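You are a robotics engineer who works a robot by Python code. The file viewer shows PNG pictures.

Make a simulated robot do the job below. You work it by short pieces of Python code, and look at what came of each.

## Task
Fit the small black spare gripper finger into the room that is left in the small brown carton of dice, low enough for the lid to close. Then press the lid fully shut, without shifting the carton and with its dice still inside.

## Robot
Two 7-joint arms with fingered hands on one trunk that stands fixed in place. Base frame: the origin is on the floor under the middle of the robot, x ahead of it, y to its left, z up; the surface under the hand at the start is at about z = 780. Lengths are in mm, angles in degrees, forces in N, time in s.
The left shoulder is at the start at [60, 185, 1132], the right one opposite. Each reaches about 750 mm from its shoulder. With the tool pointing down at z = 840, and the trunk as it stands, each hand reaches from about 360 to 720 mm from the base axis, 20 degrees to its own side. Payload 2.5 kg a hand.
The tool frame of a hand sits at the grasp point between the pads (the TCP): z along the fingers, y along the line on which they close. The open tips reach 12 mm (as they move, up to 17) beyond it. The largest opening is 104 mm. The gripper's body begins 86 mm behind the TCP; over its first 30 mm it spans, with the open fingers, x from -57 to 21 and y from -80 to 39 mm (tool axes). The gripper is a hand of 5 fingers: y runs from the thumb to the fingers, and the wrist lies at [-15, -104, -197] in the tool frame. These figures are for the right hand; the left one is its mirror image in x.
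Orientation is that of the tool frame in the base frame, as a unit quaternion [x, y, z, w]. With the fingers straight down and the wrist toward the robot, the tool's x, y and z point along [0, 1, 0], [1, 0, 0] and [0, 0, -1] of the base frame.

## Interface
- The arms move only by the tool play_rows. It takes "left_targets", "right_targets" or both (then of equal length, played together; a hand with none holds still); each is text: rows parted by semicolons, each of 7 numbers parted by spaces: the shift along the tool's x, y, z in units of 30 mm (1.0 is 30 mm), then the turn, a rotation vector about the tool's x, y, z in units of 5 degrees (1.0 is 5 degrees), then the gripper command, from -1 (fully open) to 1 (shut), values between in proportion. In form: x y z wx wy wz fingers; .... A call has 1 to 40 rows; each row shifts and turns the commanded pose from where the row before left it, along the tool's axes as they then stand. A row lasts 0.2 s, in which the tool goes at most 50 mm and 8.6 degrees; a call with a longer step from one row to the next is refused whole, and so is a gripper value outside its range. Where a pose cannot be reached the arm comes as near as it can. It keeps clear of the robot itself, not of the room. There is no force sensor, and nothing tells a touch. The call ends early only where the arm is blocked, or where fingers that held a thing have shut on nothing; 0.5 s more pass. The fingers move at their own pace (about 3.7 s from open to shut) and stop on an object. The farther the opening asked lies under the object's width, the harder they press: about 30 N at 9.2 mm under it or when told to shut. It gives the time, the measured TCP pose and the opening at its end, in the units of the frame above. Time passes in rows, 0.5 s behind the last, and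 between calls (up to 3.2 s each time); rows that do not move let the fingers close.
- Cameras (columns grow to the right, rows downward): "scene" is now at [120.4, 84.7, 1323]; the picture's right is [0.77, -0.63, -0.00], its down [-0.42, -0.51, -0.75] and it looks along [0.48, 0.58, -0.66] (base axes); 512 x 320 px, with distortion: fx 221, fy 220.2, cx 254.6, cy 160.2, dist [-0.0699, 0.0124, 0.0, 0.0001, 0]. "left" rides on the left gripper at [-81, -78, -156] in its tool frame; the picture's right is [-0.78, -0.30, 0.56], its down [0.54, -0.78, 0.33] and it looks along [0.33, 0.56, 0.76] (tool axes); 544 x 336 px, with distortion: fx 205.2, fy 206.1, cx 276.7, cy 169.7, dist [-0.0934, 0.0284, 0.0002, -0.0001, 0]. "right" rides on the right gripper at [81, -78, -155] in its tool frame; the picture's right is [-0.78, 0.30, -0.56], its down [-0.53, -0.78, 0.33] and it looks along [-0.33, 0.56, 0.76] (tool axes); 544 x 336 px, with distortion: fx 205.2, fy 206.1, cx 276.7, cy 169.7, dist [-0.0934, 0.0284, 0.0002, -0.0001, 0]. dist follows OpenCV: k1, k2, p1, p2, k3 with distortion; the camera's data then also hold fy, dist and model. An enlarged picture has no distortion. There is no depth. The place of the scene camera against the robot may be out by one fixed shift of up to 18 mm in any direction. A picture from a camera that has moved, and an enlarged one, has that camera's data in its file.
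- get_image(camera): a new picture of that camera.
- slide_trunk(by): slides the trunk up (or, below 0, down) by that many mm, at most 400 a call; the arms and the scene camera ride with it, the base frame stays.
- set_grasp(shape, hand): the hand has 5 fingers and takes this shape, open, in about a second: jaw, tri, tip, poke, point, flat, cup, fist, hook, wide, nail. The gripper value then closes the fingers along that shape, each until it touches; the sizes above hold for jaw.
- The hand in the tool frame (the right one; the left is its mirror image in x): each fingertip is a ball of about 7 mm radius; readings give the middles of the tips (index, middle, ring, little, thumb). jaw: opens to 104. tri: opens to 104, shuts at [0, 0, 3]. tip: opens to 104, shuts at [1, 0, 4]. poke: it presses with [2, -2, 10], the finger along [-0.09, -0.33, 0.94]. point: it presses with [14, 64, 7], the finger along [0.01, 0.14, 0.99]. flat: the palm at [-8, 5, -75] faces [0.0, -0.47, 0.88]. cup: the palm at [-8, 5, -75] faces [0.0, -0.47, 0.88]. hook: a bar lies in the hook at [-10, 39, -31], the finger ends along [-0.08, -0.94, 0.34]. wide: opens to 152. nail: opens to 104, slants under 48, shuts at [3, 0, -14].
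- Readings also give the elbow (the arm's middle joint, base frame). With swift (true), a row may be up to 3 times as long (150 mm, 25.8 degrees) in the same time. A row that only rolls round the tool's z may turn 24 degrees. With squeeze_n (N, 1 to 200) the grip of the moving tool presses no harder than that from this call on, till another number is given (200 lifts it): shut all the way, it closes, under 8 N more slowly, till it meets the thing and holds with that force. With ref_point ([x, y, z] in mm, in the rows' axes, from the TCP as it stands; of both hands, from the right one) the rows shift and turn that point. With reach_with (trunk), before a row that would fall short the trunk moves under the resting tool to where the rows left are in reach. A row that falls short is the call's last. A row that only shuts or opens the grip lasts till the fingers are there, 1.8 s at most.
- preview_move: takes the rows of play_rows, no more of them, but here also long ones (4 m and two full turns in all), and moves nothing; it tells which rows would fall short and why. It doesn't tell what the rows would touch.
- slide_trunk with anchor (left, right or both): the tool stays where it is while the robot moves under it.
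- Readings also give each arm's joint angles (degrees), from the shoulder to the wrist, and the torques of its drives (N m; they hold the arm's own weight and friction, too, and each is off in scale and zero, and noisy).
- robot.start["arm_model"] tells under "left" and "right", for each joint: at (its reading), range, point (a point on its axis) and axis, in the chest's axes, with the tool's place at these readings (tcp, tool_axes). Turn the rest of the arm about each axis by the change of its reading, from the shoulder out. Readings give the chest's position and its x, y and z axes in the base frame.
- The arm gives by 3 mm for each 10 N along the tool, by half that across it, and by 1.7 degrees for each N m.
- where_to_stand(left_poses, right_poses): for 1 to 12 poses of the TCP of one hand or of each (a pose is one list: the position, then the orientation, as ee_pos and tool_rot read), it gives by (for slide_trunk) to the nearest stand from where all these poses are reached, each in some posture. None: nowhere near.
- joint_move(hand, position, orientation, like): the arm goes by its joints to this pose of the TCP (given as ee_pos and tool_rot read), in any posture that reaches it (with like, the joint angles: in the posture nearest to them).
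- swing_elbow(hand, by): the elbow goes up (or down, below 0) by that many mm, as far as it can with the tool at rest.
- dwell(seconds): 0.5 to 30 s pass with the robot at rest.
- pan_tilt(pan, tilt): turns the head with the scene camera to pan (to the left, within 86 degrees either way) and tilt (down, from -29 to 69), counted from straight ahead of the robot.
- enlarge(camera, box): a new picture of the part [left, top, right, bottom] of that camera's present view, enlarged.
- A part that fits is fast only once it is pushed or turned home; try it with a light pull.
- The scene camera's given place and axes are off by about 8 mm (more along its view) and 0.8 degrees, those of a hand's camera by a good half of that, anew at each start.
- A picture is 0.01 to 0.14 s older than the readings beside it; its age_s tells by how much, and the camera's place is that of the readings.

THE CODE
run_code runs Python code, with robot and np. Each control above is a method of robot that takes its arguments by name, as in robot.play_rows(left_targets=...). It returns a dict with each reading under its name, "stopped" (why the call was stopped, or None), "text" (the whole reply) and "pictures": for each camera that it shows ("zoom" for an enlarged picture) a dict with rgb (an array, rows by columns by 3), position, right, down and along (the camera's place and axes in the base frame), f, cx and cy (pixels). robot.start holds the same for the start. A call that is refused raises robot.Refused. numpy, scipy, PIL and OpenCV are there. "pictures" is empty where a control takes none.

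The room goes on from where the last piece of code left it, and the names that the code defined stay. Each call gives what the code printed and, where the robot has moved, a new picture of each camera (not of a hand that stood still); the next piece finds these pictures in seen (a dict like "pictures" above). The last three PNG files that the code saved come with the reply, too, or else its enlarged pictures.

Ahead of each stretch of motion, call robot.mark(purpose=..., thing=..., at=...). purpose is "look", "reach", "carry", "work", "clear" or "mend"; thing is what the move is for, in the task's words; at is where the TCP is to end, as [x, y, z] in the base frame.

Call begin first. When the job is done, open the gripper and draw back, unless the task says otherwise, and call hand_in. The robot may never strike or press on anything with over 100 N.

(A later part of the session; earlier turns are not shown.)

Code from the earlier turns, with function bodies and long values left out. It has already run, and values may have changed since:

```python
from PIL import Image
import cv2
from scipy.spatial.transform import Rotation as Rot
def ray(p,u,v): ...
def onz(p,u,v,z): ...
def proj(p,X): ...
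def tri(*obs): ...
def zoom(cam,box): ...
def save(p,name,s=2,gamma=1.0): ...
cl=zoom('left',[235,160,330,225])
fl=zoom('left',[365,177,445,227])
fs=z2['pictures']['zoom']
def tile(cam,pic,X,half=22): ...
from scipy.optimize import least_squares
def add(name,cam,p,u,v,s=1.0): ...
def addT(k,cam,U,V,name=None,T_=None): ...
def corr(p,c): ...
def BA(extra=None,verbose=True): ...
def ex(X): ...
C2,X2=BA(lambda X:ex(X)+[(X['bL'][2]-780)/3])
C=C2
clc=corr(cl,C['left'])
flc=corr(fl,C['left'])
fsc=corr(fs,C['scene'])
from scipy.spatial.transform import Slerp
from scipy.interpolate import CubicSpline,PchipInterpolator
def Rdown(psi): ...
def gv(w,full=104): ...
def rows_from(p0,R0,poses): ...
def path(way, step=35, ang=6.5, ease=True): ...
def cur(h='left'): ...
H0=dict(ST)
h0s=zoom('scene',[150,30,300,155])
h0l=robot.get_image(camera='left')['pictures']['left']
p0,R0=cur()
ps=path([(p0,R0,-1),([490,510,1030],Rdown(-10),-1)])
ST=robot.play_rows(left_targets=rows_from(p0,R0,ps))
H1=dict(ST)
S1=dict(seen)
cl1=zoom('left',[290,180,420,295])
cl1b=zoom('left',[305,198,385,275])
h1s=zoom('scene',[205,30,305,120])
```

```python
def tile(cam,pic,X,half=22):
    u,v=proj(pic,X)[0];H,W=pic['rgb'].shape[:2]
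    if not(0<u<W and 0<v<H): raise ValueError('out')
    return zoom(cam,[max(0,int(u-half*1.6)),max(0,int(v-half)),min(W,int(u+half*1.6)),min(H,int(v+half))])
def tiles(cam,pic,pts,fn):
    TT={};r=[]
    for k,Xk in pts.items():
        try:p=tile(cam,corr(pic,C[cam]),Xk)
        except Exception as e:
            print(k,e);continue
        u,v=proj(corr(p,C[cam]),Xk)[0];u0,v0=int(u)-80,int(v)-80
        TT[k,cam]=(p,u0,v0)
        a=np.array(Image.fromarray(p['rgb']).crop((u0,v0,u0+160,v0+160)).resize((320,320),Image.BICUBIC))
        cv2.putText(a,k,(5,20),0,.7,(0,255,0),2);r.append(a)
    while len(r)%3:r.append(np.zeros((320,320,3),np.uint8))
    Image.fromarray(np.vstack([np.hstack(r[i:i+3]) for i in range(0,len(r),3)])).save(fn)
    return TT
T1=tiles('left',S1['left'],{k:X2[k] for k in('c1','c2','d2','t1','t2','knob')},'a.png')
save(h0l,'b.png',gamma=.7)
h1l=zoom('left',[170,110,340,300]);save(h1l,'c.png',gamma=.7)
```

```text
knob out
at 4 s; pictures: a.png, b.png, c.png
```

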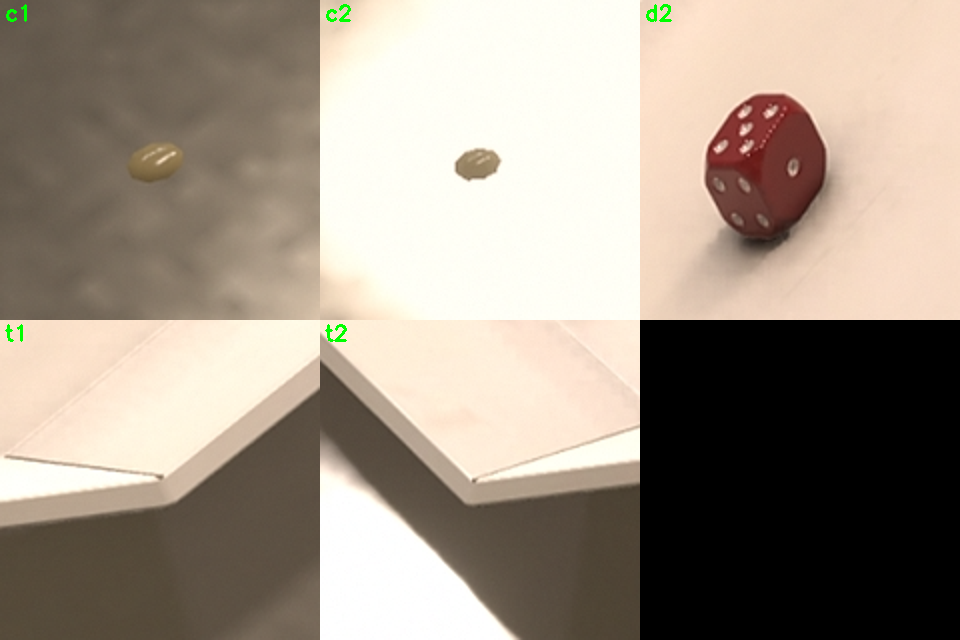

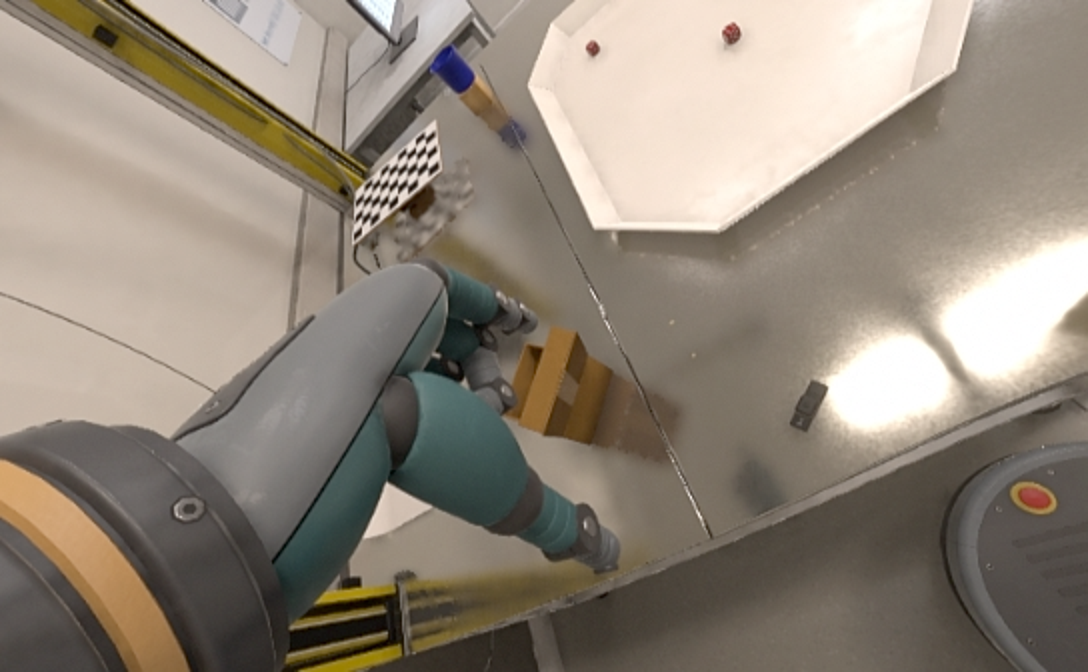

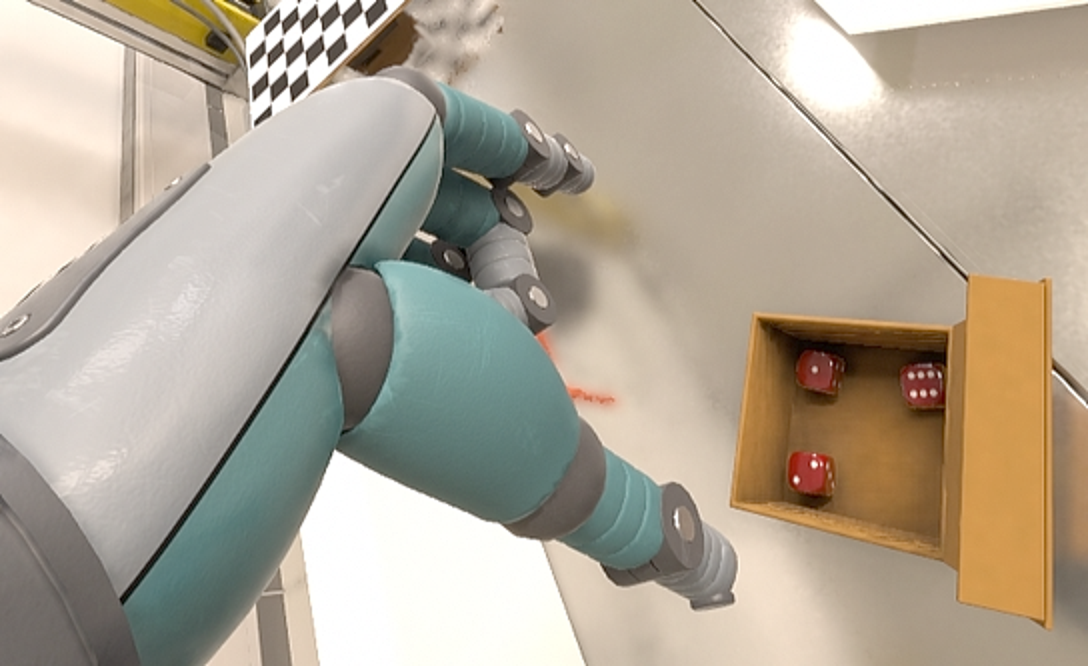

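```python
for k,U,V in [('c1',155.5,162),('c2',477.5,164),('d2',793.5,167),('t1',163,477),('t2',473,481)]:
    p,u0,v0=T1[k,'left']; add(k,'left',p,u0+(U%320+.5)/2-.5,v0+(V%320+.5)/2-.5,2.0)
for k,U,V in [('flapR',653,56),('flapL',636,581),('lidR',786,62),('lidL',786,628),('farR',305,117),('farL',268,428)]:
    add(k,'left',cl1,U/2,V/2,1.5)
add('farL','left',cl,109,241.5,1.5);add('farR','left',cl,172,57.5,1.5)
ex2=lambda X:ex(X)+[(X['farL'][2]-X['farR'][2])/.4,(X['farL'][2]-X['hL'][2])/1.5,(X['bL'][2]-780)/6]
C,X=BA(ex2)
eu=(X['hL']-X['hR']+X['farL']-X['farR']);eu[2]=0;eu/=np.linalg.norm(eu)   # to the left along hinge
ed=np.cross(eu,[0,0,1.]);O=(X['hL']+X['hR'])/2;O[2]=0
RC=np.stack([ed,eu,[0,0,1.]],1)
def toC(p):return (np.array(p)-O)@RC
def frC(p):return np.array(p,float)@RC.T+O
print('dir',np.degrees(np.arctan2(ed[1],ed[0])),O)
for k in('hL','hR','farL','farR','lidL','lidR','flapL','flapR','bL'):print(k,toC(X[k]))
q=corr(cl1b,C['left'])
for U,V in[(433,167),(696,202),(410,416)]:print('die',toC(onz(q,U/2,V/2,803)))
for U,V in[(296,43),(241,487),(757,80),(738,609),(770,61),(748,633)]:print('rim',toC(onz(q,U/2,V/2,X['farL'][2])))
for U,V in[(392,92),(357,487)]:print('floor',toC(onz(q,U/2,V/2,783)))
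# hand features in tool frame
def totool(p,st):
    R=Rot.from_quat(st['left_tool_rot']).inv();q=dict(p);q['position']=R.apply(p['position']-np.array(st['left_ee_pos']))
    for k in('right','down','along'):q[k]=R.apply(p[k])
    return q
a0=totool(corr(h0s,C['scene']),H0);a1=totool(corr(h1s,C['scene']),H1);a2=totool(corr(h1l,C['left']),H1)
for n,A,B,D in [('iPIP',(697,415),(671,443),(534,134)),('iDIP',(705,457),(677,491),(572,154)),('mPIP',(651,422),(621,449),(513,207)),('mDIP',(595,451),(560,464),(538,297)),('tIP',(487,535),(447,536),(684,522))]:
    print(n,tri((a0,A[0]/2,A[1]/2),(a1,B[0]/2,B[1]/2),(a2,D[0]/2,D[1]/2)),tri((a1,B[0]/2,B[1]/2),(a2,D[0]/2,D[1]/2)))
for n,A,B,D in [('tMCP',(497,440),(466,444),(550,475)),('tCMC',(528,325),(500,325),(365,345)),('iMCP',(662,325),(640,342),(405,105))]:
    print(n,tri((a0,A[0]/2,A[1]/2),(a1,B[0]/2,B[1]/2),(a2,D[0]/2,D[1]/2)))
```

```text
cost 5.7951999872472255 58
scene [-4.71  0.39 -2.96 -0.48  0.07 -0.04] [2.3  2.63 2.46 0.21 0.15 0.17]
left [ 0.95  0.05  1.12 -0.14 -0.32  0.12] [1.96 1.98 2.21 0.14 0.15 0.17]
right [ 0.61 -0.81 -0.08  0.3   0.25  0.25] [1.79 1.85 2.31 0.16 0.18 0.18]
bL [414.28 512.74 781.42] [2.28 2.58 2.4 ]
bR [485.71 447.28 781.42] [2.19 2.32 2.42]
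c1 [497.58 355.47 782.36] [2.02 2.09 2.33]
c2 [447.   353.46 782.38] [2.08 2.13 2.32]
d1 [828.    60.71 799.22] [3.7  1.74 4.44]
d2 [1071.16  207.13  797.25] [3.1  1.8  3.69]
farL [481.36 585.07 845.51] [2.32 2.66 2.7 ]
farR [552.38 519.5  845.5 ] [2.32 2.38 2.73]
flapL [400.   495.02 949.77] [2.17 2.23 2.37]
flapR [468.31 431.54 950.14] [2.07 2.05 2.38]
hL [414.16 512.77 845.89] [2.27 2.56 2.43]
hR [485.7  447.25 845.89] [2.19 2.29 2.43]
knob [337.33 285.7  807.05] [2.19 2.12 2.33]
lidL [384.17 480.46 940.94] [2.18 2.21 2.32]
lidR [455.13 414.51 941.39] [2.06 2.03 2.34]
t1 [543.44 255.39 824.01] [1.85 1.86 2.38]
t2 [664.67 373.66 823.4 ] [1.89 1.94 2.58]
dir 47.40131343578279 [449.93 480.01   0.  ]
hL [ -0.09  48.5  845.89]
hR [  0.09 -48.5  845.89]
farL [ 98.61  47.97 845.51]
farR [ 98.42 -48.69 845.5 ]
lidL [-44.17  48.71 940.94]
lidR [-44.7  -48.16 941.39]
flapL [-22.74  46.91 949.77]
flapR [-23.24 -46.34 950.14]
bL [ -0.03  48.39 781.42]
die [ 78.2  -27.09 803.  ]
die [ 21.68 -26.01 803.  ]
die [ 78.35  27.02 803.  ]
rim [ 95.44 -45.88 845.51]
rim [ 96.32  45.46 845.51]
rim [  2.64 -45.17 845.51]
rim [  2.59  45.49 845.51]
rim [  0.54 -48.88 845.51]
rim [  0.89  48.83 845.51]
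floor [ 97.63 -46.24 783.  ]
floor [ 96.76  45.49 783.  ]
iPIP (array([-10.78,  45.63, -36.36]), [0.37, 0.35, 0.05]) (array([-10.77,  45.91, -36.29]), [0.16, 0.16])
iDIP (array([ -7.41,  53.34, -12.64]), [0.16, 0.06, 0.1]) (array([ -7.42,  53.43, -12.63]), [0.03, 0.03])
mPIP (array([  5.54,  34.06, -30.3 ]), [0.41, 0.81, 0.54]) (array([  5.46,  33.72, -30.55]), [0.65, 0.65])
mDIP (array([  6.07,   5.82, -28.8 ]), [1.66, 1.41, 1.03]) (array([  5.31,   4.95, -30.64]), [0.8, 0.8])
tIP (array([ -7.08, -53.25, -19.4 ]), [0.25, 0.41, 0.64]) (array([ -7.14, -53.16, -19.33]), [0.53, 0.53])
tMCP (array([ -2.14, -42.  , -52.42]), [0.41, 0.35, 0.13])
tCMC (array([-10.94, -30.59, -96.82]), [1.1, 1.57, 1.55])
iMCP (array([-10.13,  28.43, -79.86]), [1.29, 0.11, 1.21])
at 4 s; pictures: none, as the robot has not moved
```

```python
def caps(a,b,r0,r1=None,n=6):
    r1=r0 if r1 is None else r1
    return [[*(np.array(a)*(1-t)+np.array(b)*t),r0*(1-t)+r1*t] for t in np.linspace(0,1,n)]
cR=np.array([-0.78,-0.30,0.56]);cD=np.array([0.54,-0.78,0.33]);cA=np.array([0.33,0.56,0.76]);cP=np.array([-81,-78,-156.])
def handmodel(idx,th):
    S=[]
    def fing(p,r=(9.5,9,8,7)):
        for i in range(3):S.extend(caps(p[i],p[i+1],r[i],r[i+1]))
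    fing(idx);fing([(11,30,-80),(12,34,-30),(11,5,-30),(9,-3,-47)]);fing([(29,28,-84),(29,31,-37),(27,2,-37),(25,-8,-53)]);fing([(46,22,-88),(45,24,-49),(41,2,-46),(37,-8,-60)])
    fing(th,(15,12,9.5,8));S.append([*(np.array(th[0])*.5+np.array(th[1])*.5),17])
    for x in(-8,9,26,43):S.extend(caps((x,24,-84),(15+(x-17)*.6,-45,-125),15,22))
    w=np.array([15,-104,-197.]);ax=np.array([0,.605,.796])
    for s in(45,55,65,75):
        for a in np.linspace(0,2*np.pi,16,endpoint=False):
            S.append([*(w+ax*s+29*(np.cos(a)*np.array([1,0,0])+np.sin(a)*np.array([0,.796,-.605]))),8])
    S.extend(caps(w,w+ax*35,36))
    for i in(-1,0,1):
        for j in(-1,0,1):
            for k in(6,20):S.append([*(cP+cR*16*i+cD*16*j-cA*k),7])
    S.extend(caps(cP-cA*28,w+ax*40,9,n=10))
    return np.array(S)
Sopen=handmodel([(-8,30,-78),(-4,46,-36),(-2,53,-12),(-1,58,2)],[(-6,-30,-97),(-2,-42,-52),(0,-53,-19),(0,-59,2)])
def overlay(p,S,fn,s=2):
    a=np.array(Image.fromarray((255*(p['rgb']/255.)**.7).astype(np.uint8)).resize((p['rgb'].shape[1]*s,p['rgb'].shape[0]*s),Image.BICUBIC))
    uv=proj(p,S[:,:3])*s;dz=(S[:,:3]-p['position'])@p['along'];m=np.zeros(a.shape[:2],np.uint8)
    for (u,v),r,d in zip(uv,S[:,3],dz):
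        if d>10:cv2.circle(m,(int(u),int(v)),int(r*p['f']*s/d),255,-1);cv2.circle(a,(int(u),int(v)),1,(255,0,0),-1)
    cv2.drawContours(a,cv2.findContours(m,cv2.RETR_LIST,cv2.CHAIN_APPROX_NONE)[0],-1,(0,255,0),1)
    Image.fromarray(a).save(fn)
overlay(a0,Sopen,'a.png');overlay(a1,Sopen,'b.png')
```

```text
at 4 s; pictures: a.png, b.png
```

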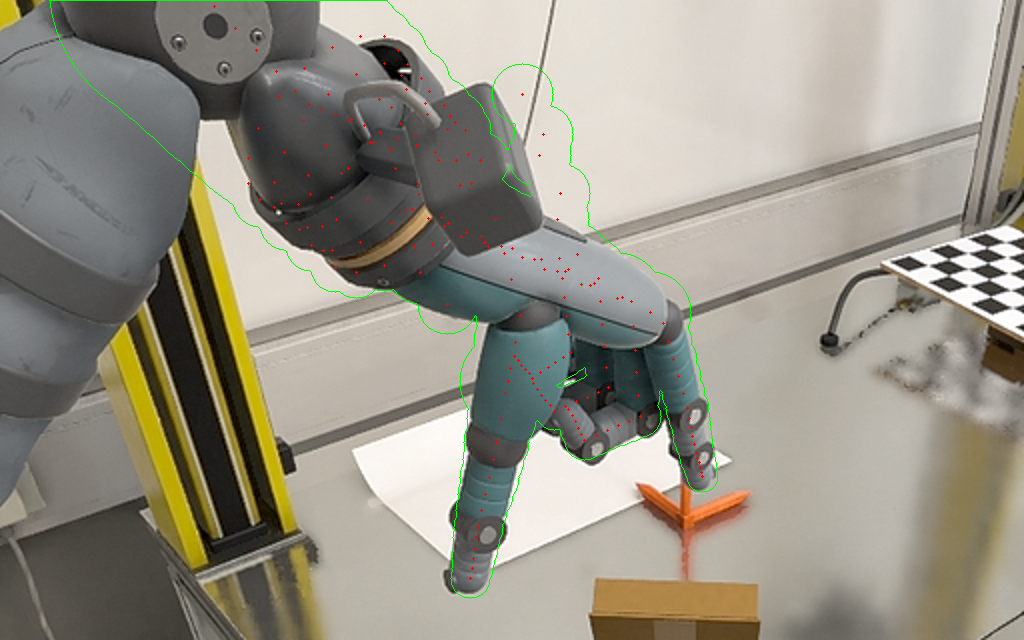

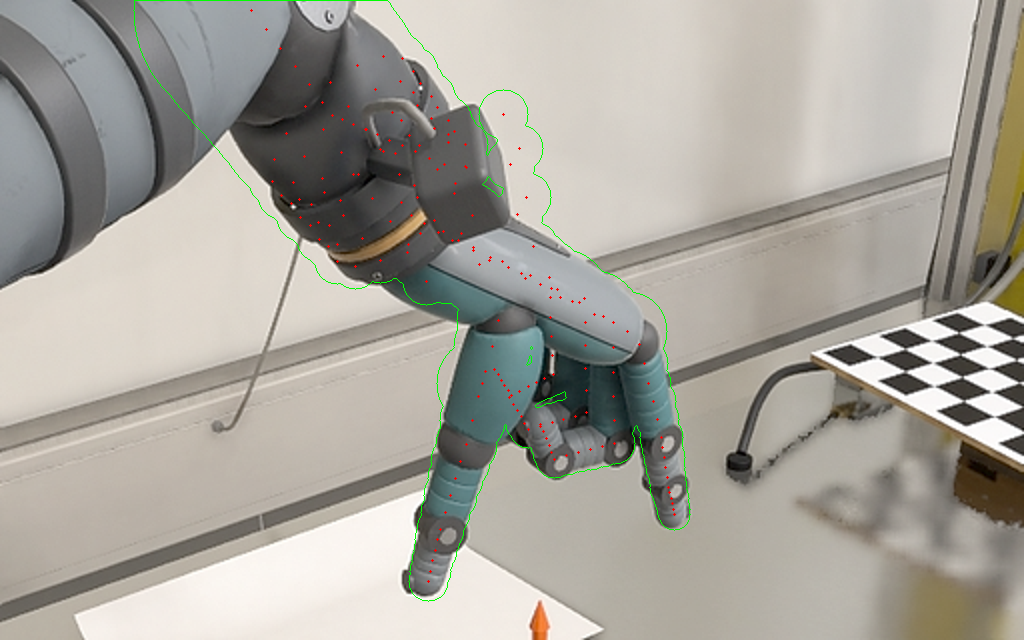

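```python
AM=robot.start['arm_model']['left']
def FK(q,st=None,full=False):
    st=st or ST
    R=np.eye(3);t=np.zeros(3);pts=[]
    for i in range(7):
        a=np.array(AM['axis'][i]);p=np.array(AM['point'][i]);pts.append(R@p+t)
        Ri=Rot.from_rotvec(a/np.linalg.norm(a)*np.radians(q[i]-AM['at'][i])).as_matrix()
        t=R@(p-Ri@p)+t;R=R@Ri
    Ch=np.array(st['chest axes']).T;c=np.array(st['chest position'])
    p=Ch@(R@AM['tcp']+t)+c;Rr=Rot.from_matrix(Ch@R@np.array(AM['tool_axes']).T)
    return (p,Rr,[Ch@x+c for x in pts]) if full else (p,Rr)
print(FK(ST['left_joint angles'])[0],FK(ST['left_joint angles'])[1].as_quat())
LO,HI=np.array(AM['range']).T
def IK(p,R,q0):
    def r(q):
        a,b=FK(q);return np.r_[a-p,np.degrees((b*R.inv()).as_rotvec())*3,(q-q0)*.01]
    s=least_squares(r,np.clip(q0,LO+3,HI-3),bounds=(LO+2,HI-2));return s.x,np.linalg.norm(s.fun[:6])
def handmodel(idx,th):
    S=[]
    def fing(p,r=(9.5,9,8,7)):
        for i in range(3):S.extend(caps(p[i],p[i+1],r[i],r[i+1]))
    fing(idx);fing([(11,30,-80),(12,34,-30),(11,5,-30),(9,-3,-47)]);fing([(29,28,-84),(29,31,-37),(27,2,-37),(25,-8,-53)]);fing([(46,22,-88),(45,24,-49),(41,2,-46),(37,-8,-60)])
    fing(th,(14,12,9.5,8));S.append([*(np.array(th[0])*.5+np.array(th[1])*.5),15])
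    for x in(-8,9,26,43):S.extend(caps((x,24,-84),(15+(x-17)*.6,-45,-125),15,22))
    w=np.array([15,-104,-197.]);ax=np.array([0,.605,.796])
    for s in(45,55,65,75):
        for a in np.linspace(0,2*np.pi,16,endpoint=False):
            S.append([*(w+ax*s+27*(np.cos(a)*np.array([1,0,0])+np.sin(a)*np.array([0,.796,-.605]))),8])
    S.extend(caps(w,w+ax*35,34))
    for i in(-1,0,1):
        for j in(-1,0,1):
            for k in(7,20):S.append([*(cP+cR*12*i+cD*12*j-cA*k),6])
    S.extend(caps(cP-cA*24,w+ax*40,9,n=10))
    return np.array(S)
Sc=handmodel([(-8,30,-78),(-4,34,-33),(-2,27,-10),(-1,19,3)],[(-6,-30,-97),(-2,-32,-51),(0,-28,-17),(0,-19,3)])
def sdbox(P,c,h,R=None):
    Q=P-np.array(c)
    if R is not None:Q=Q@R
    q=np.abs(Q)-np.array(h);return np.linalg.norm(np.maximum(q,0),axis=1)+np.minimum(q.max(1),0)
ZT=781.4;ZR=845.6
def lidboxes(th):
    a=np.radians(th);l=np.array([np.cos(a),0,np.sin(a)]);n=np.array([-np.sin(a),0,np.cos(a)]);R=np.stack([l,[0,1,0],n],1);h=np.array([0,0,ZR])
    return [(h+l*52,(52,48.5,1.5),R),(h+l*102.5-n*12,(1.2,46.7,12),R)]
DICE=[(78.2,-27.1),(21.7,-26),(78.3,27)]
def clear(S,pC,RCt,th=115,parts=False):
    P=S[:,:3]@RCt.T+pC;r=S[:,3];zc=(ZT+ZR)/2;hz=(ZR-ZT)/2
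    d={'near':sdbox(P,(1.3,0,zc),(1.3,48.5,hz)),'far':sdbox(P,(97.3,0,zc),(1.3,48.5,hz)),'L':sdbox(P,(49,47,zc),(49,1.5,hz)),'R':sdbox(P,(49,-47,zc),(49,1.5,hz))}
    for n,b in zip(('lid','flap'),lidboxes(th)):d[n]=sdbox(P,*b)
    d['dice']=np.min([sdbox(P,(a,b,793.5),(10.5,10.5,10)) for a,b in DICE],0)
    d={k:round(float((v-r).min()),1) if parts else (v-r).min() for k,v in d.items()}
    return d if parts else min(d.values())
from scipy.optimize import minimize
def Rt(psi,ax=0,ay=0):return Rdown(psi)*Rot.from_euler('YX',[ay,ax],degrees=True)
q0=np.array(ST['left_joint angles'])
for psi in range(-60,150,15):
    best=[]
    for ax,ay in[(0,0),(0,-12),(0,12),(0,20),(0,-20),(10,0),(20,0),(10,10),(10,-10),(20,10),(20,-10)]:
        M=RC.T@Rt(psi,ax,ay).as_matrix()
        s=minimize(lambda x:-clear(Sc,np.array([*x,806]),M),[49,0.1],method='Nelder-Mead',options={'initial_simplex':[[49,0],[56,0],[49,8]],'xatol':.2,'fatol':.05})
        best.append('%d,%d:%.0f(%.0f,%.0f)'%(ax,ay,-s.fun,*s.x))
    q,e=IK(frC([49,0,806]),Rt(psi),q0)
    print(psi,' '.join(best),'| ik',round(e),q.round())
```

```text
[ 485.93  507.94 1031.91] [ 0.76  0.64  0.   -0.  ]
-60 0,0:1(49,3) 0,-12:-4(59,4) 0,12:1(50,0) 0,20:2(50,-2) 0,-20:-5(53,3) 10,0:2(50,10) 20,0:-0(51,17) 10,10:2(52,8) 10,-10:0(45,14) 20,10:1(53,14) 20,-10:12619550456373855122345568792872771962967949312(5414720981527420528048424241496768987072036864,-11398853030597959360255774582105559442684641280) | ik 75 [ -64.  114.   21.   61.  162.  -44. -103.]
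-45 0,0:3(44,1) 0,-12:-3(54,2) 0,12:3(50,0) 0,20:2(48,-0) 0,-20:-5(48,-2) 10,0:1(43,7) 20,0:0(43,15) 10,10:4(50,7) 10,-10:-3(56,5) 20,10:1(46,14) 20,-10:-9(56,-8) | ik 62 [-64. 113.  21.  62. 162. -37. -91.]
-30 0,0:3(39,1) 0,-12:-7(51,3) 0,12:4(46,3) 0,20:-0(58,7) 0,-20:-7(62,-4) 10,0:1(36,11) 20,0:-0(35,16) 10,10:3(43,9) 10,-10:-7(51,4) 20,10:1(41,16) 20,-10:-7(49,8) | ik 48 [-64. 112.  20.  64. 162. -30. -78.]
-15 0,0:4(36,3) 0,-12:-8(56,-1) 0,12:1(54,11) 0,20:-7(45,19) 0,-20:-8(52,-1) 10,0:2(31,12) 20,0:-7(47,7) 10,10:4(44,10) 10,-10:-8(46,6) 20,10:3(33,17) 20,-10:-9(58,-1) | ik 34 [-64. 113.  18.  66. 162. -23. -64.]
0 0,0:2(40,11) 0,-12:6961318823903426116271350570373263082993483776(5915281345569735123706395090376921482690297856,-3670068987197226394625231003103992116953481216) 0,12:-6(53,12) 0,20:-9(44,5) 0,-20:-8(54,-1) 10,0:2(32,7) 20,0:-8(50,-0) 10,10:-1(45,6) 10,-10:-8(49,1) 20,10:2(32,16) 20,-10:-9(57,0) | ik 20 [-64. 116.  14.  67. 162. -15. -48.]
15 0,0:-4(48,11) 0,-12:1(37,-5) 0,12:-9(64,-6) 0,20:-9(53,-0) 0,-20:-8(52,-7) 10,0:1(36,4) 20,0:0(29,9) 10,10:-3(46,6) 10,-10:-9(49,-0) 20,10:2(33,9) 20,-10:-2(25,8) | ik 8 [-64. 122.   6.  69. 162.  -8. -28.]
30 0,0:-6(53,19) 0,-12:-5(47,8) 0,12:-7(52,2) 0,20:-8(40,7) 0,-20:-5(48,3) 10,0:-1(43,1) 20,0:-8(67,-7) 10,10:-3(48,5) 10,-10:0(37,-9) 20,10:2(35,9) 20,-10:-9(43,5) | ik 4 [-64. 129.   0.  71.  94.  -5.  60.]
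45 0,0:-7(50,3) 0,-12:-6(48,18) 0,12:-8(51,2) 0,20:-9(46,2) 0,-20:-6(46,0) 10,0:-2(47,11) 20,0:-2(98,-24) 10,10:-1(48,0) 10,-10:-3(48,6) 20,10:-9(56,-1) 20,-10:-9(62,-3) | ik 5 [-64. 133.   0.  74.  74. -16.  96.]
60 0,0:-8(54,-3) 0,-12:-9(48,-5) 0,12:-7(43,-2) 0,20:-4(55,-15) 0,-20:-8(38,12) 10,0:-4(49,-8) 20,0:-6(35,4) 10,10:-0(45,0) 10,-10:-7(51,0) 20,10:-3(34,6) 20,-10:-8(47,-1) | ik 11 [-64. 136.   0.  75.  78. -25. 107.]
75 0,0:-8(48,0) 0,-12:-9(51,5) 0,12:-4(55,-14) 0,20:-1(49,1) 0,-20:2546273950582922133967388460985371066368(-223964424779717750680284005662720,2546273950582912160329376640294679740416) 10,0:-4(52,-3) 20,0:-8(38,12) 10,10:-1(46,-0) 10,-10:-6(31,46) 20,10:-3(100,-23) 20,-10:-9(49,-0) | ik 21 [-64. 139.   0.  75.  87. -32. 114.]
90 0,0:-5(62,-17) 0,-12:-9(53,6) 0,12:-1(54,-4) 0,20:-0(40,6) 0,-20:-14(61,-3) 10,0:-8(49,7) 20,0:-8(48,3) 10,10:-2(51,-5) 10,-10:-5(64,-23) 20,10:-8(48,7) 20,-10:-9(54,-4) | ik 32 [-64. 141.   0.  74.  96. -38. 120.]
105 0,0:0(63,-8) 0,-12:-9(52,-19) 0,12:-1(50,-3) 0,20:-1(49,5) 0,-20:-16(62,-7) 10,0:0(57,-14) 20,0:-9(49,7) 10,10:-0(54,-10) 10,-10:-9(49,9) 20,10:1(48,-16) 20,-10:-9(52,-4) | ik 45 [-64. 143.   0.  72. 105. -44. 126.]
120 0,0:1(50,-3) 0,-12:-7(51,-3) 0,12:1(49,-0) 0,20:2(50,2) 0,-20:-8(84,-16) 10,0:2(49,-10) 20,0:-8(44,16) 10,10:2(48,-8) 10,-10:-8(35,39) 20,10:6(28,47) 20,-10:10221808916176633898294272453090572232959197184(-3483189450660676372241310243814705877441576960,9610034795443474106236138262757987337591848960) | ik 58 [-64. 143.   0.  70. 113. -48. 132.]
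135 0,0:3(56,-1) 0,-12:-2(62,-6) 0,12:3(49,-0) 0,20:2(52,0) 0,-20:-7(67,-9) 10,0:2(56,-9) 20,0:-9(49,8) 10,10:4(50,-7) 10,-10:-1(62,-12) 20,10:-9(48,8) 20,-10:-9(56,8) | ik 70 [-64. 144.  -0.  68. 121. -53. 139.]
at 4 s; pictures: none, as the robot has not moved
```

```python
from scipy.optimize import differential_evolution
SH=np.array([61,186,1132.])
def wrist(p,R):return p+R.apply([15,-104,-197])
for z in (808,):
  for psi in range(-45,140,15):
    def f(x):
        R=Rt(psi,x[2],x[3]);M=RC.T@R.as_matrix();pc=np.array([x[0],x[1],z])
        return -clear(Sc,pc,M)+max(0,np.linalg.norm(wrist(frC(pc),R)-SH)-512)*.3
    s=differential_evolution(f,[(20,70),(-20,25),(-5,25),(-20,30)],maxiter=25,popsize=8,seed=1,polish=False)
    x=s.x;R=Rt(psi,x[2],x[3]);pc=np.array([x[0],x[1],z])
    q,e=IK(frC(pc),R,np.array([70,45,-60,40,0,30,0.]))
    print(psi,x.round(1),round(-s.fun,1),round(np.linalg.norm(wrist(frC(pc),R)-SH)),clear(Sc,pc,RC.T@R.as_matrix(),parts=True),round(e),q.round())
```

```text
-45 [48.5  6.9  9.8 15.3] 3.7 503 {'near': 17.6, 'far': 15.1, 'L': 3.7, 'R': 3.7, 'lid': 15.5, 'flap': 11.9, 'dice': 6.6} 0 [  81.   65. -110.   43.  -43.   48.   91.]
-30 [48.5  7.   7.   7.6] 4.1 512 {'near': 22.4, 'far': 5.1, 'L': 4.1, 'R': 4.1, 'lid': 23.4, 'flap': 21.7, 'dice': 8.8} 0 [  81.   62. -113.   36.  -38.   50.  104.]
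-15 [37.7  3.   1.   2.3] 6.4 493 {'near': 7.8, 'far': 6.4, 'L': 6.4, 'R': 6.4, 'lid': 8.8, 'flap': 7.8, 'dice': 6.6} 0 [  84.   69. -117.   50.  -36.   38.  119.]
0 [40.3  5.3 -3.5 -2.7] 3.5 479 {'near': 4.3, 'far': 3.5, 'L': 4.2, 'R': 16.8, 'lid': 5.3, 'flap': 4.2, 'dice': 9.0} 0 [ 100.   70. -145.   58.  -13.   24.  121.]
15 [36.7  6.9 15.3  8.5] 3.0 483 {'near': 3.0, 'far': 3.0, 'L': 13.0, 'R': 9.6, 'lid': 4.3, 'flap': 3.0, 'dice': 4.1} 0 [ 56.  63. -57.  56.  66. -62.   6.]
30 [37.6  7.4 18.4 16.8] 3.1 494 {'near': 3.1, 'far': 3.1, 'L': 14.0, 'R': 10.9, 'lid': 4.7, 'flap': 3.2, 'dice': 5.8} 0 [ 58.  53. -54.  49.  47. -74.  22.]
45 [38.8  6.  15.3 12.9] 3.9 494 {'near': 3.9, 'far': 4.0, 'L': 4.9, 'R': 24.3, 'lid': 6.2, 'flap': 4.1, 'dice': 6.2} 0 [ 57.  53. -51.  49.  45. -76.  37.]
60 [37.5 -0.8 13.7 12.1] 3.8 501 {'near': 3.9, 'far': 3.8, 'L': 4.5, 'R': 19.2, 'lid': 6.7, 'flap': 3.8, 'dice': 3.9} 0 [ 58.  48. -46.  45.  37. -81.  49.]
75 [40.3  1.8  7.8 15.8] 1.3 512 {'near': 8.3, 'far': 4.6, 'L': 1.3, 'R': 12.8, 'lid': 11.5, 'flap': 1.5, 'dice': 1.4} 0 [ 60.  41. -42.  36.  22. -86.  60.]
90 [ 54.2 -13.    5.6   3. ] 0.6 507 {'near': 23.4, 'far': 0.7, 'L': 4.5, 'R': 1.4, 'lid': 23.0, 'flap': 0.9, 'dice': 0.6} 0 [ 57.  41. -37.  40.  21. -85.  78.]
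105 [ 56.9 -10.3   5.1  -1.6] 1.2 513 {'near': 15.0, 'far': 7.2, 'L': 1.6, 'R': 1.6, 'lid': 16.0, 'flap': 1.6, 'dice': 2.6} 0 [ 59.  38. -34.  35.  16. -87.  92.]
120 [ 51.7 -13.1  13.3  -6. ] 1.3 512 {'near': 1.8, 'far': 21.4, 'L': 1.3, 'R': 1.3, 'lid': 2.9, 'flap': 2.3, 'dice': 2.4} 0 [  88.   44. -130.   36.  -82.   69.  -64.]
135 [ 66.2 -14.9  16.4 -14. ] -0.8 511 {'near': 0.3, 'far': 19.1, 'L': 4.8, 'R': -0.7, 'lid': 1.0, 'flap': 0.3, 'dice': -0.8} 0 [  88.   44. -130.   37.  -82.   67.  -46.]
at 4 s; pictures: none, as the robot has not moved
```

```python
flc=corr(fl,C['left']);fsc=corr(fs,C['scene'])
cor=[tri((fsc,a[0]/2,a[1]/2),(flc,b[0]/2,b[1]/2))[0] for a,b in [((404,243),(397,447)),((384,311),(511,497)),((631,377),(659,212)),((646,307),(541,169))]]
print(np.array(cor));v=cor[2]+cor[3]-cor[0]-cor[1];PSI=np.degrees(np.arctan2(v[1],v[0]));print(PSI)
K=X['knob'].copy()
p0,R0=cur()
g30=gv(32)
way=[([400,365,975],Rdown(-38),g30),([K[0],K[1],850],Rdown(PSI),g30),([K[0],K[1],804],Rdown(PSI),g30),([K[0],K[1],840],Rdown(PSI),1),
 (frC([-60,-118,885]),Rdown(-35),1),(frC([35,-90,895]),Rdown(-22),1),(frC([38,3,890]),Rdown(-15),1),(frC([38,3,807]),Rdown(-15),1)]
print(robot.preview_move(left_targets=rows_from(p0,R0,way))['text'])
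for q in (np.array(ST['left_joint angles']),np.array([30,70,-10,100,90,-70,-30.])):
    for p,R,g in way:
        q,e=IK(np.array(p),R,q);print(np.round(p),q.round(),round(e),FK(q,full=True)[2][3].round())
```

```text
[[332.17 307.09 792.2 ]
 [319.25 298.27 793.72]
 [345.64 259.22 794.02]
 [358.65 267.95 792.4 ]]
-55.92860932346679
left hand would fall short: row 6, 8 (row 6: joint 1, 5 at its end (1 is at the shoulder); short by 15.0 mm and 1.0 degrees; another posture of the arm reaches the last pose; with reach_with the robot looks for a place from which the rows are in reach)
left fingertips at the last pose, as now bent (base frame): [[531.0, 494.0, 806.0], [474.0, 520.0, 855.0], [475.0, 536.0, 863.0], [477.0, 547.0, 870.0], [417.0, 526.0, 806.0]]
[400 365 975] [-46.  88.  56.  99. 109. -67. -32.] 0 [  75.  457. 1130.]
[337. 286. 850.] [-57.  84.  40. 116. 106. -48. -47.] 0 [  55.  456. 1110.]
[337. 286. 804.] [-63.  90.  34. 112. 112. -34. -55.] 0 [  79.  456. 1123.]
[337. 286. 840.] [-60.  85.  41. 115. 107. -45. -48.] 0 [  59.  456. 1114.]
[496. 356. 885.] [-64. 115.  40.  77. 137. -39. -50.] 0 [ 180.  426. 1173.]
[540. 445. 895.] [-64. 125.  25.  56. 162. -39. -59.] 11 [ 214.  403. 1187.]
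[473. 510. 890.] [-59. 113.  22.  55. 160. -43. -62.] 0 [ 169.  431. 1175.]
[473. 510. 807.] [-64. 112.  18.  66. 162. -24. -65.] 27 [ 165.  434. 1162.]
[400 365 975] [ 28.  94. -23.  99. 114. -63. -34.] 0 [  73.  456. 1150.]
[337. 286. 850.] [ 18.  96. -42. 116. 116. -38. -52.] 0 [  70.  456. 1152.]
[337. 286. 804.] [ 15.  90. -45. 112. 112. -35. -55.] 0 [  79.  456. 1122.]
[337. 286. 840.] [ 18.  95. -43. 115. 115. -37. -53.] 0 [  72.  456. 1146.]
[496. 356. 885.] [ 52.  67. -47.  77.  95. -63. -35.] 0 [ 164.  429. 1069.]
[540. 445. 895.] [ 65.  57. -48.  46.  90. -67. -43.] 0 [ 211.  405. 1077.]
[473. 510. 890.] [ 54.  72. -46.  55. 100. -62. -43.] 0 [ 147.  439. 1086.]
[473. 510. 807.] [ 45.  65. -45.  46. 105. -54. -52.] 0 [ 159.  426. 1053.]
at 4 s; pictures: scene
```

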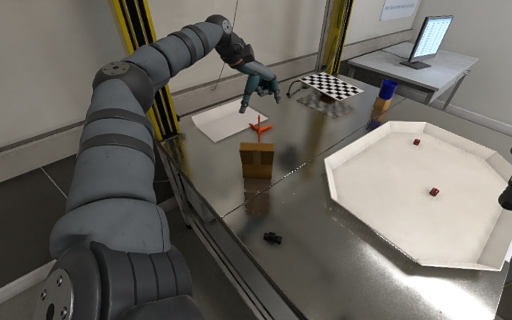

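```python
def IK1(p,R,q1,q0):
    def r(x):
        a,b=FK(np.r_[q1,x]);return np.r_[a-p,np.degrees((b*R.inv()).as_rotvec())*3]
    s=least_squares(r,np.clip(q0[1:],LO[1:]+3,HI[1:]-3),bounds=(LO[1:]+2,HI[1:]-2));return np.r_[q1,s.x],np.linalg.norm(s.fun)
Sopen=handmodel([(-8,30,-78),(-4,46,-36),(-2,53,-12),(-1,58,2)],[(-6,-30,-97),(-2,-42,-52),(0,-53,-19),(0,-59,2)])
qs=np.array(ST['left_joint angles'])
for pt,psi in(([350,300,930],-50),):
  for q1 in(-10,0,10,20,25,30):
    q,e=IK1(np.array(pt),Rdown(psi),q1,np.array([20,70,-25,112,95,-75,-40.]))
    print(q.round(),round(e),FK(q,full=True)[2][3].round())
    tr=[FK(qs+(q-qs)*t) for t in np.linspace(0,1,11)]
    print('   ',[list(a.round().astype(int).tolist()) for a,b in tr[::2]],round(min(clear(Sopen,toC(a),RC.T@b.as_matrix()) for a,b in tr)))
```

```text
[-10.  67.  26. 117.  95. -81. -31.] 0 [  62.  438. 1033.]
    [[486, 508, 1032], [442, 493, 1004], [406, 463, 975], [379, 418, 950], [362, 362, 934], [350, 300, 930]] 9
[  0.  57.  25. 117.  88. -93. -31.] 0 [ 79. 417. 992.]
    [[486, 508, 1032], [429, 501, 1003], [386, 471, 971], [361, 424, 943], [350, 365, 928], [350, 300, 930]] 8
[ 10. 111. -27. 117. 134. -39. -53.] 0 [  63.  441. 1224.]
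    [[486, 508, 1032], [482, 473, 1025], [465, 436, 1006], [436, 397, 980], [397, 353, 953], [350, 300, 930]] 45
[ 20. 106. -32. 117. 125. -44. -46.] 0 [  56.  449. 1197.]
    [[486, 508, 1032], [475, 483, 1026], [454, 452, 1007], [425, 413, 981], [391, 363, 952], [350, 300, 930]] 44
[ 25. 104. -35. 117. 123. -46. -44.] 0 [  53.  451. 1187.]
    [[486, 508, 1032], [471, 486, 1027], [449, 458, 1008], [421, 419, 981], [388, 366, 952], [350, 300, 930]] 39
[ 30. 102. -39. 117. 121. -48. -43.] 0 [  52.  453. 1179.]
    [[486, 508, 1032], [469, 490, 1028], [445, 463, 1009], [417, 424, 981], [386, 369, 952], [350, 300, 930]] 34
at 4 s; pictures: none, as the robot has not moved
```

```python
for pt,psi in(([360,300,985],-45),([385,310,985],-45),([385,310,1000],-40)):
  for q1 in(0,10,20):
    q,e=IK1(np.array(pt),Rdown(psi),q1,np.array([5,60,15,112,90,-85,-30.]))
    print(pt,q.round(),round(e),FK(q,full=True)[2][3].round())
    tr=[FK(qs+(q-qs)*t) for t in np.linspace(0,1,21)]
    print('   ',[list(a.round().astype(int).tolist()) for a,b in tr[::4]],round(min(clear(Sopen,toC(a),RC.T@b.as_matrix()) for a,b in tr)))
```

```text
[360, 300, 985] [  0.  73.  24. 116.  99. -84. -21.] 0 [  79.  447. 1063.]
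    [[486, 508, 1032], [448, 486, 1021], [417, 453, 1006], [393, 408, 993], [374, 356, 985], [360, 300, 985]] 42
[360, 300, 985] [ 10.  65.  21. 116.  93. -94. -20.] 0 [  98.  433. 1028.]
    [[486, 508, 1032], [437, 493, 1020], [400, 461, 1002], [376, 415, 986], [365, 359, 979], [360, 300, 985]] 38
[360, 300, 985] [  20.   51.   22.  116.   84. -109.  -20.] 0 [134. 402. 986.]
    [[486, 508, 1032], [421, 502, 1017], [376, 470, 993], [354, 421, 974], [352, 361, 969], [360, 300, 985]] 31
[385, 310, 985] [  0.  87.  13. 109. 108. -70. -27.] 0 [  81.  456. 1123.]
    [[486, 508, 1032], [462, 487, 1026], [440, 456, 1015], [421, 416, 1002], [403, 366, 991], [385, 310, 985]] 52
[385, 310, 985] [ 10.  82.   7. 109. 104. -75. -25.] 0 [  87.  454. 1100.]
    [[486, 508, 1032], [454, 493, 1027], [428, 466, 1014], [410, 424, 999], [396, 371, 988], [385, 310, 985]] 45
[385, 310, 985] [ 20.  64.  12. 109.  91. -94. -23.] 0 [ 119.  430. 1031.]
    [[486, 508, 1032], [433, 505, 1022], [397, 480, 1001], [380, 434, 982], [378, 376, 974], [385, 310, 985]] 31
[385, 310, 1000] [  0.  86.  17. 111. 105. -72. -19.] 0 [  80.  456. 1120.]
    [[486, 508, 1032], [462, 485, 1029], [440, 453, 1021], [420, 412, 1011], [403, 364, 1004], [385, 310, 1000]] 60
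[385, 310, 1000] [ 10.  82.  10. 111. 101. -77. -18.] 0 [  86.  454. 1102.]
    [[486, 508, 1032], [455, 491, 1030], [430, 461, 1020], [411, 420, 1009], [397, 368, 1001], [385, 310, 1000]] 54
[385, 310, 1000] [ 20.  68.  11. 111.  92. -91. -17.] 0 [ 112.  439. 1049.]
    [[486, 508, 1032], [439, 500, 1026], [405, 474, 1011], [388, 429, 996], [383, 373, 990], [385, 310, 1000]] 41
at 4 s; pictures: none, as the robot has not moved
```

```python
robot.mark(purpose='reach',thing='small black spare gripper finger',at=[337,286,804])
ST=robot.joint_move(hand='left',position=[360,300,985],orientation=Rdown(-45).as_quat().tolist(),like=[10,65,21,116,93,-94,-20])
def brief(st):
    print({k:st[k] for k in('stopped','clock','left_ee_pos','left_tool_rot','left_grip_width','left_fingertips','left_joint angles','left_joint torques','left_elbow','chest position')})
brief(ST);H2=dict(ST)
p0,R0=cur()
print(robot.preview_move(left_targets=rows_from(p0,R0,way[1:]))['text'])
S2={c:robot.get_image(camera=c)['pictures'][c] for c in('left',)}
T2=tiles('left',S2['left'],{k:X[k] for k in('c1','c2','d1','d2','t1','t2','knob')},'a.png')
```

```text
{'stopped': None, 'clock': 7.0, 'left_ee_pos': [361.3, 300.7, 984.6], 'left_tool_rot': [0.923, 0.384, 0.001, 0.0], 'left_grip_width': 103.9, 'left_fingertips': [[-0.8, 58.0, 2.3], [8.9, -3.3, -47.0], [24.9, -7.5, -55.2], [36.5, -7.9, -61.9], [0.1, -59.6, 1.7]], 'left_joint angles': [9.4, 64.8, 21.8, 116.9, 93.0, -93.7, -19.5], 'left_joint torques': [4.63, 7.08, 3.19, 0.48, 0.09, 0.64, 0.06], 'left_elbow': [96.6, 433.1, 1025.8], 'chest position': [2.7, 2.3, 1131.7]}
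every row is in reach
left fingertips at the last pose, as now bent (base frame): [[528.0, 493.0, 805.0], [472.0, 518.0, 854.0], [472.0, 535.0, 862.0], [474.0, 546.0, 869.0], [415.0, 524.0, 805.0]]
at 7 s; pictures: scene, left, a.png
```

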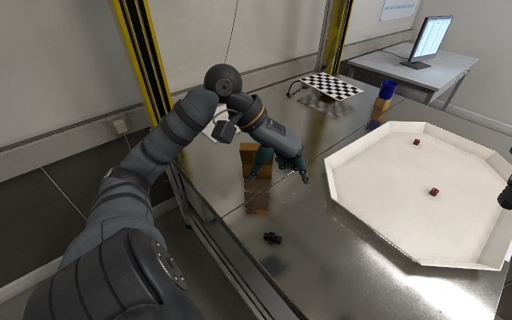

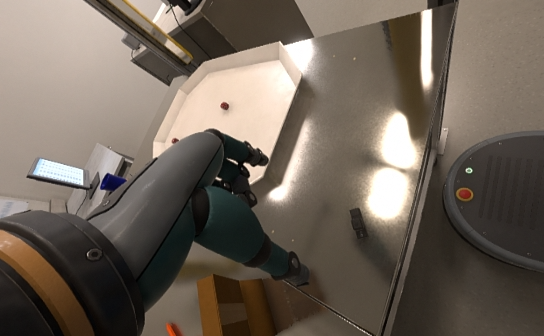

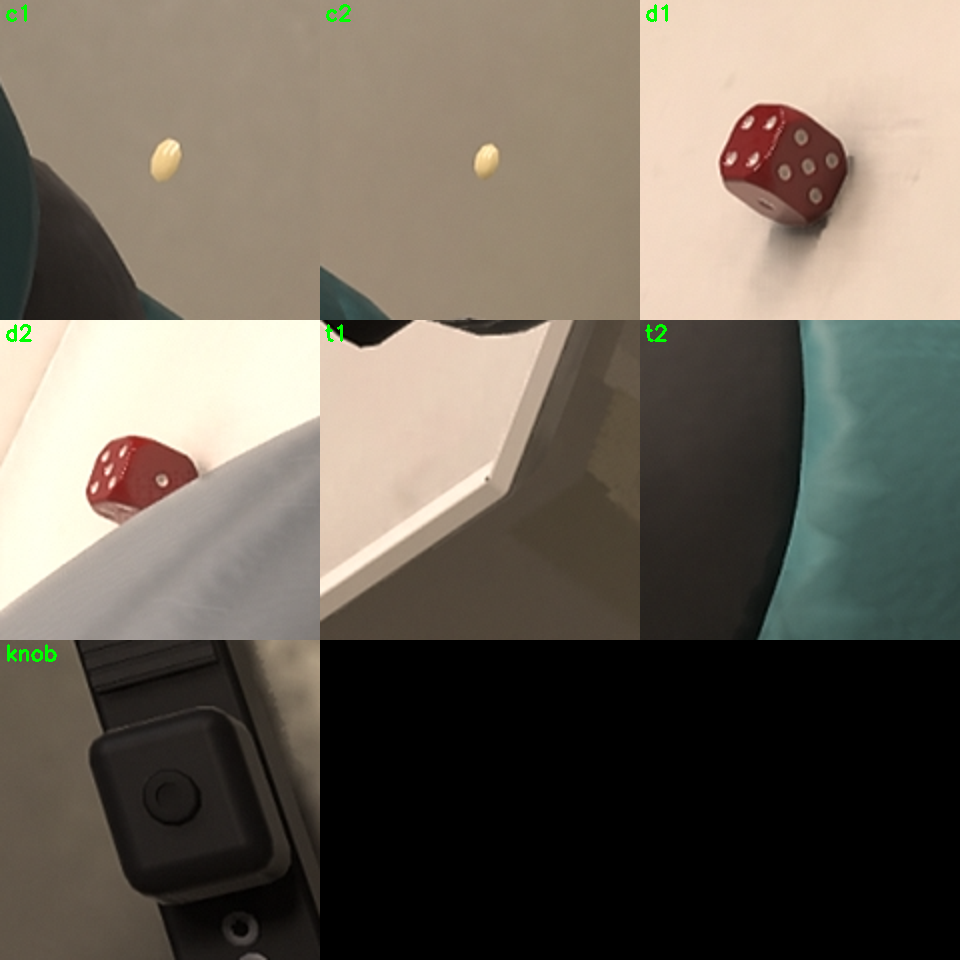

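```python
def addTT(TT,lst,s=2.5):
    for k,U,V in lst:
        p,u0,v0=TT[k,'left']; add(k,'left',p,u0+(U%320+.5)/2-.5,v0+(V%320+.5)/2-.5,s)
addTT(T2,[('c1',166,159.5),('c2',486.5,161),('d1',808.5,166.5),('d2',162,480.5),('t1',487,479),('knob',170,796)])
C,X=BA(ex2,verbose=False);print(C,X['knob'],X['bL'],X['c1'])
K=X['knob'].copy()
p0,R0=cur()
ps=path([(p0,R0,-1),([K[0]+3,K[1]+2,875],Rdown(PSI+1),gv(32)),([K[0],K[1],832],Rdown(PSI),gv(32))],step=16)
ps=[(p,R,gv(32)) for p,R,g in ps]
ST=robot.play_rows(left_targets=rows_from(p0,R0,ps));brief(ST);H3=dict(ST)
h3l=zoom('left',[235,165,345,255]);h3s=zoom('scene',[225,165,325,255])
save(h3l,'a.png',gamma=.6);save(h3s,'b.png',gamma=.6)
h3r=zoom('right',[0,170,110,290]);save(h3r,'c.png',gamma=.6)
```

```text
{'scene': array([-5.14,  1.38, -3.61, -0.41,  0.02, -0.02]), 'left': array([ 0.95,  0.87,  0.54, -0.16, -0.34,  0.13]), 'right': array([ 0.55, -0.53, -0.68,  0.31,  0.21,  0.23])} [336.42 286.1  806.86] [413.41 513.42 781.33] [496.78 356.01 782.22]
{'stopped': None, 'clock': 9.8, 'left_ee_pos': [335.9, 285.1, 832.2], 'left_tool_rot': [0.956, 0.292, -0.003, 0.002], 'left_grip_width': 34.4, 'left_fingertips': [[-0.2, 24.0, 4.4], [9.4, -4.5, -47.0], [24.9, -6.7, -55.9], [36.6, -8.4, -62.1], [0.5, -23.4, 2.8]], 'left_joint angles': [-11.4, 47.6, 20.5, 115.1, 80.3, -85.0, -46.1], 'left_joint torques': [3.52, 5.94, 3.38, 2.58, 0.48, 0.42, 0.04], 'left_elbow': [43.4, 389.6, 953.2], 'chest position': [2.4, 2.1, 1131.7]}
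at 10 s; pictures: scene, left, a.png, b.png, c.png
```

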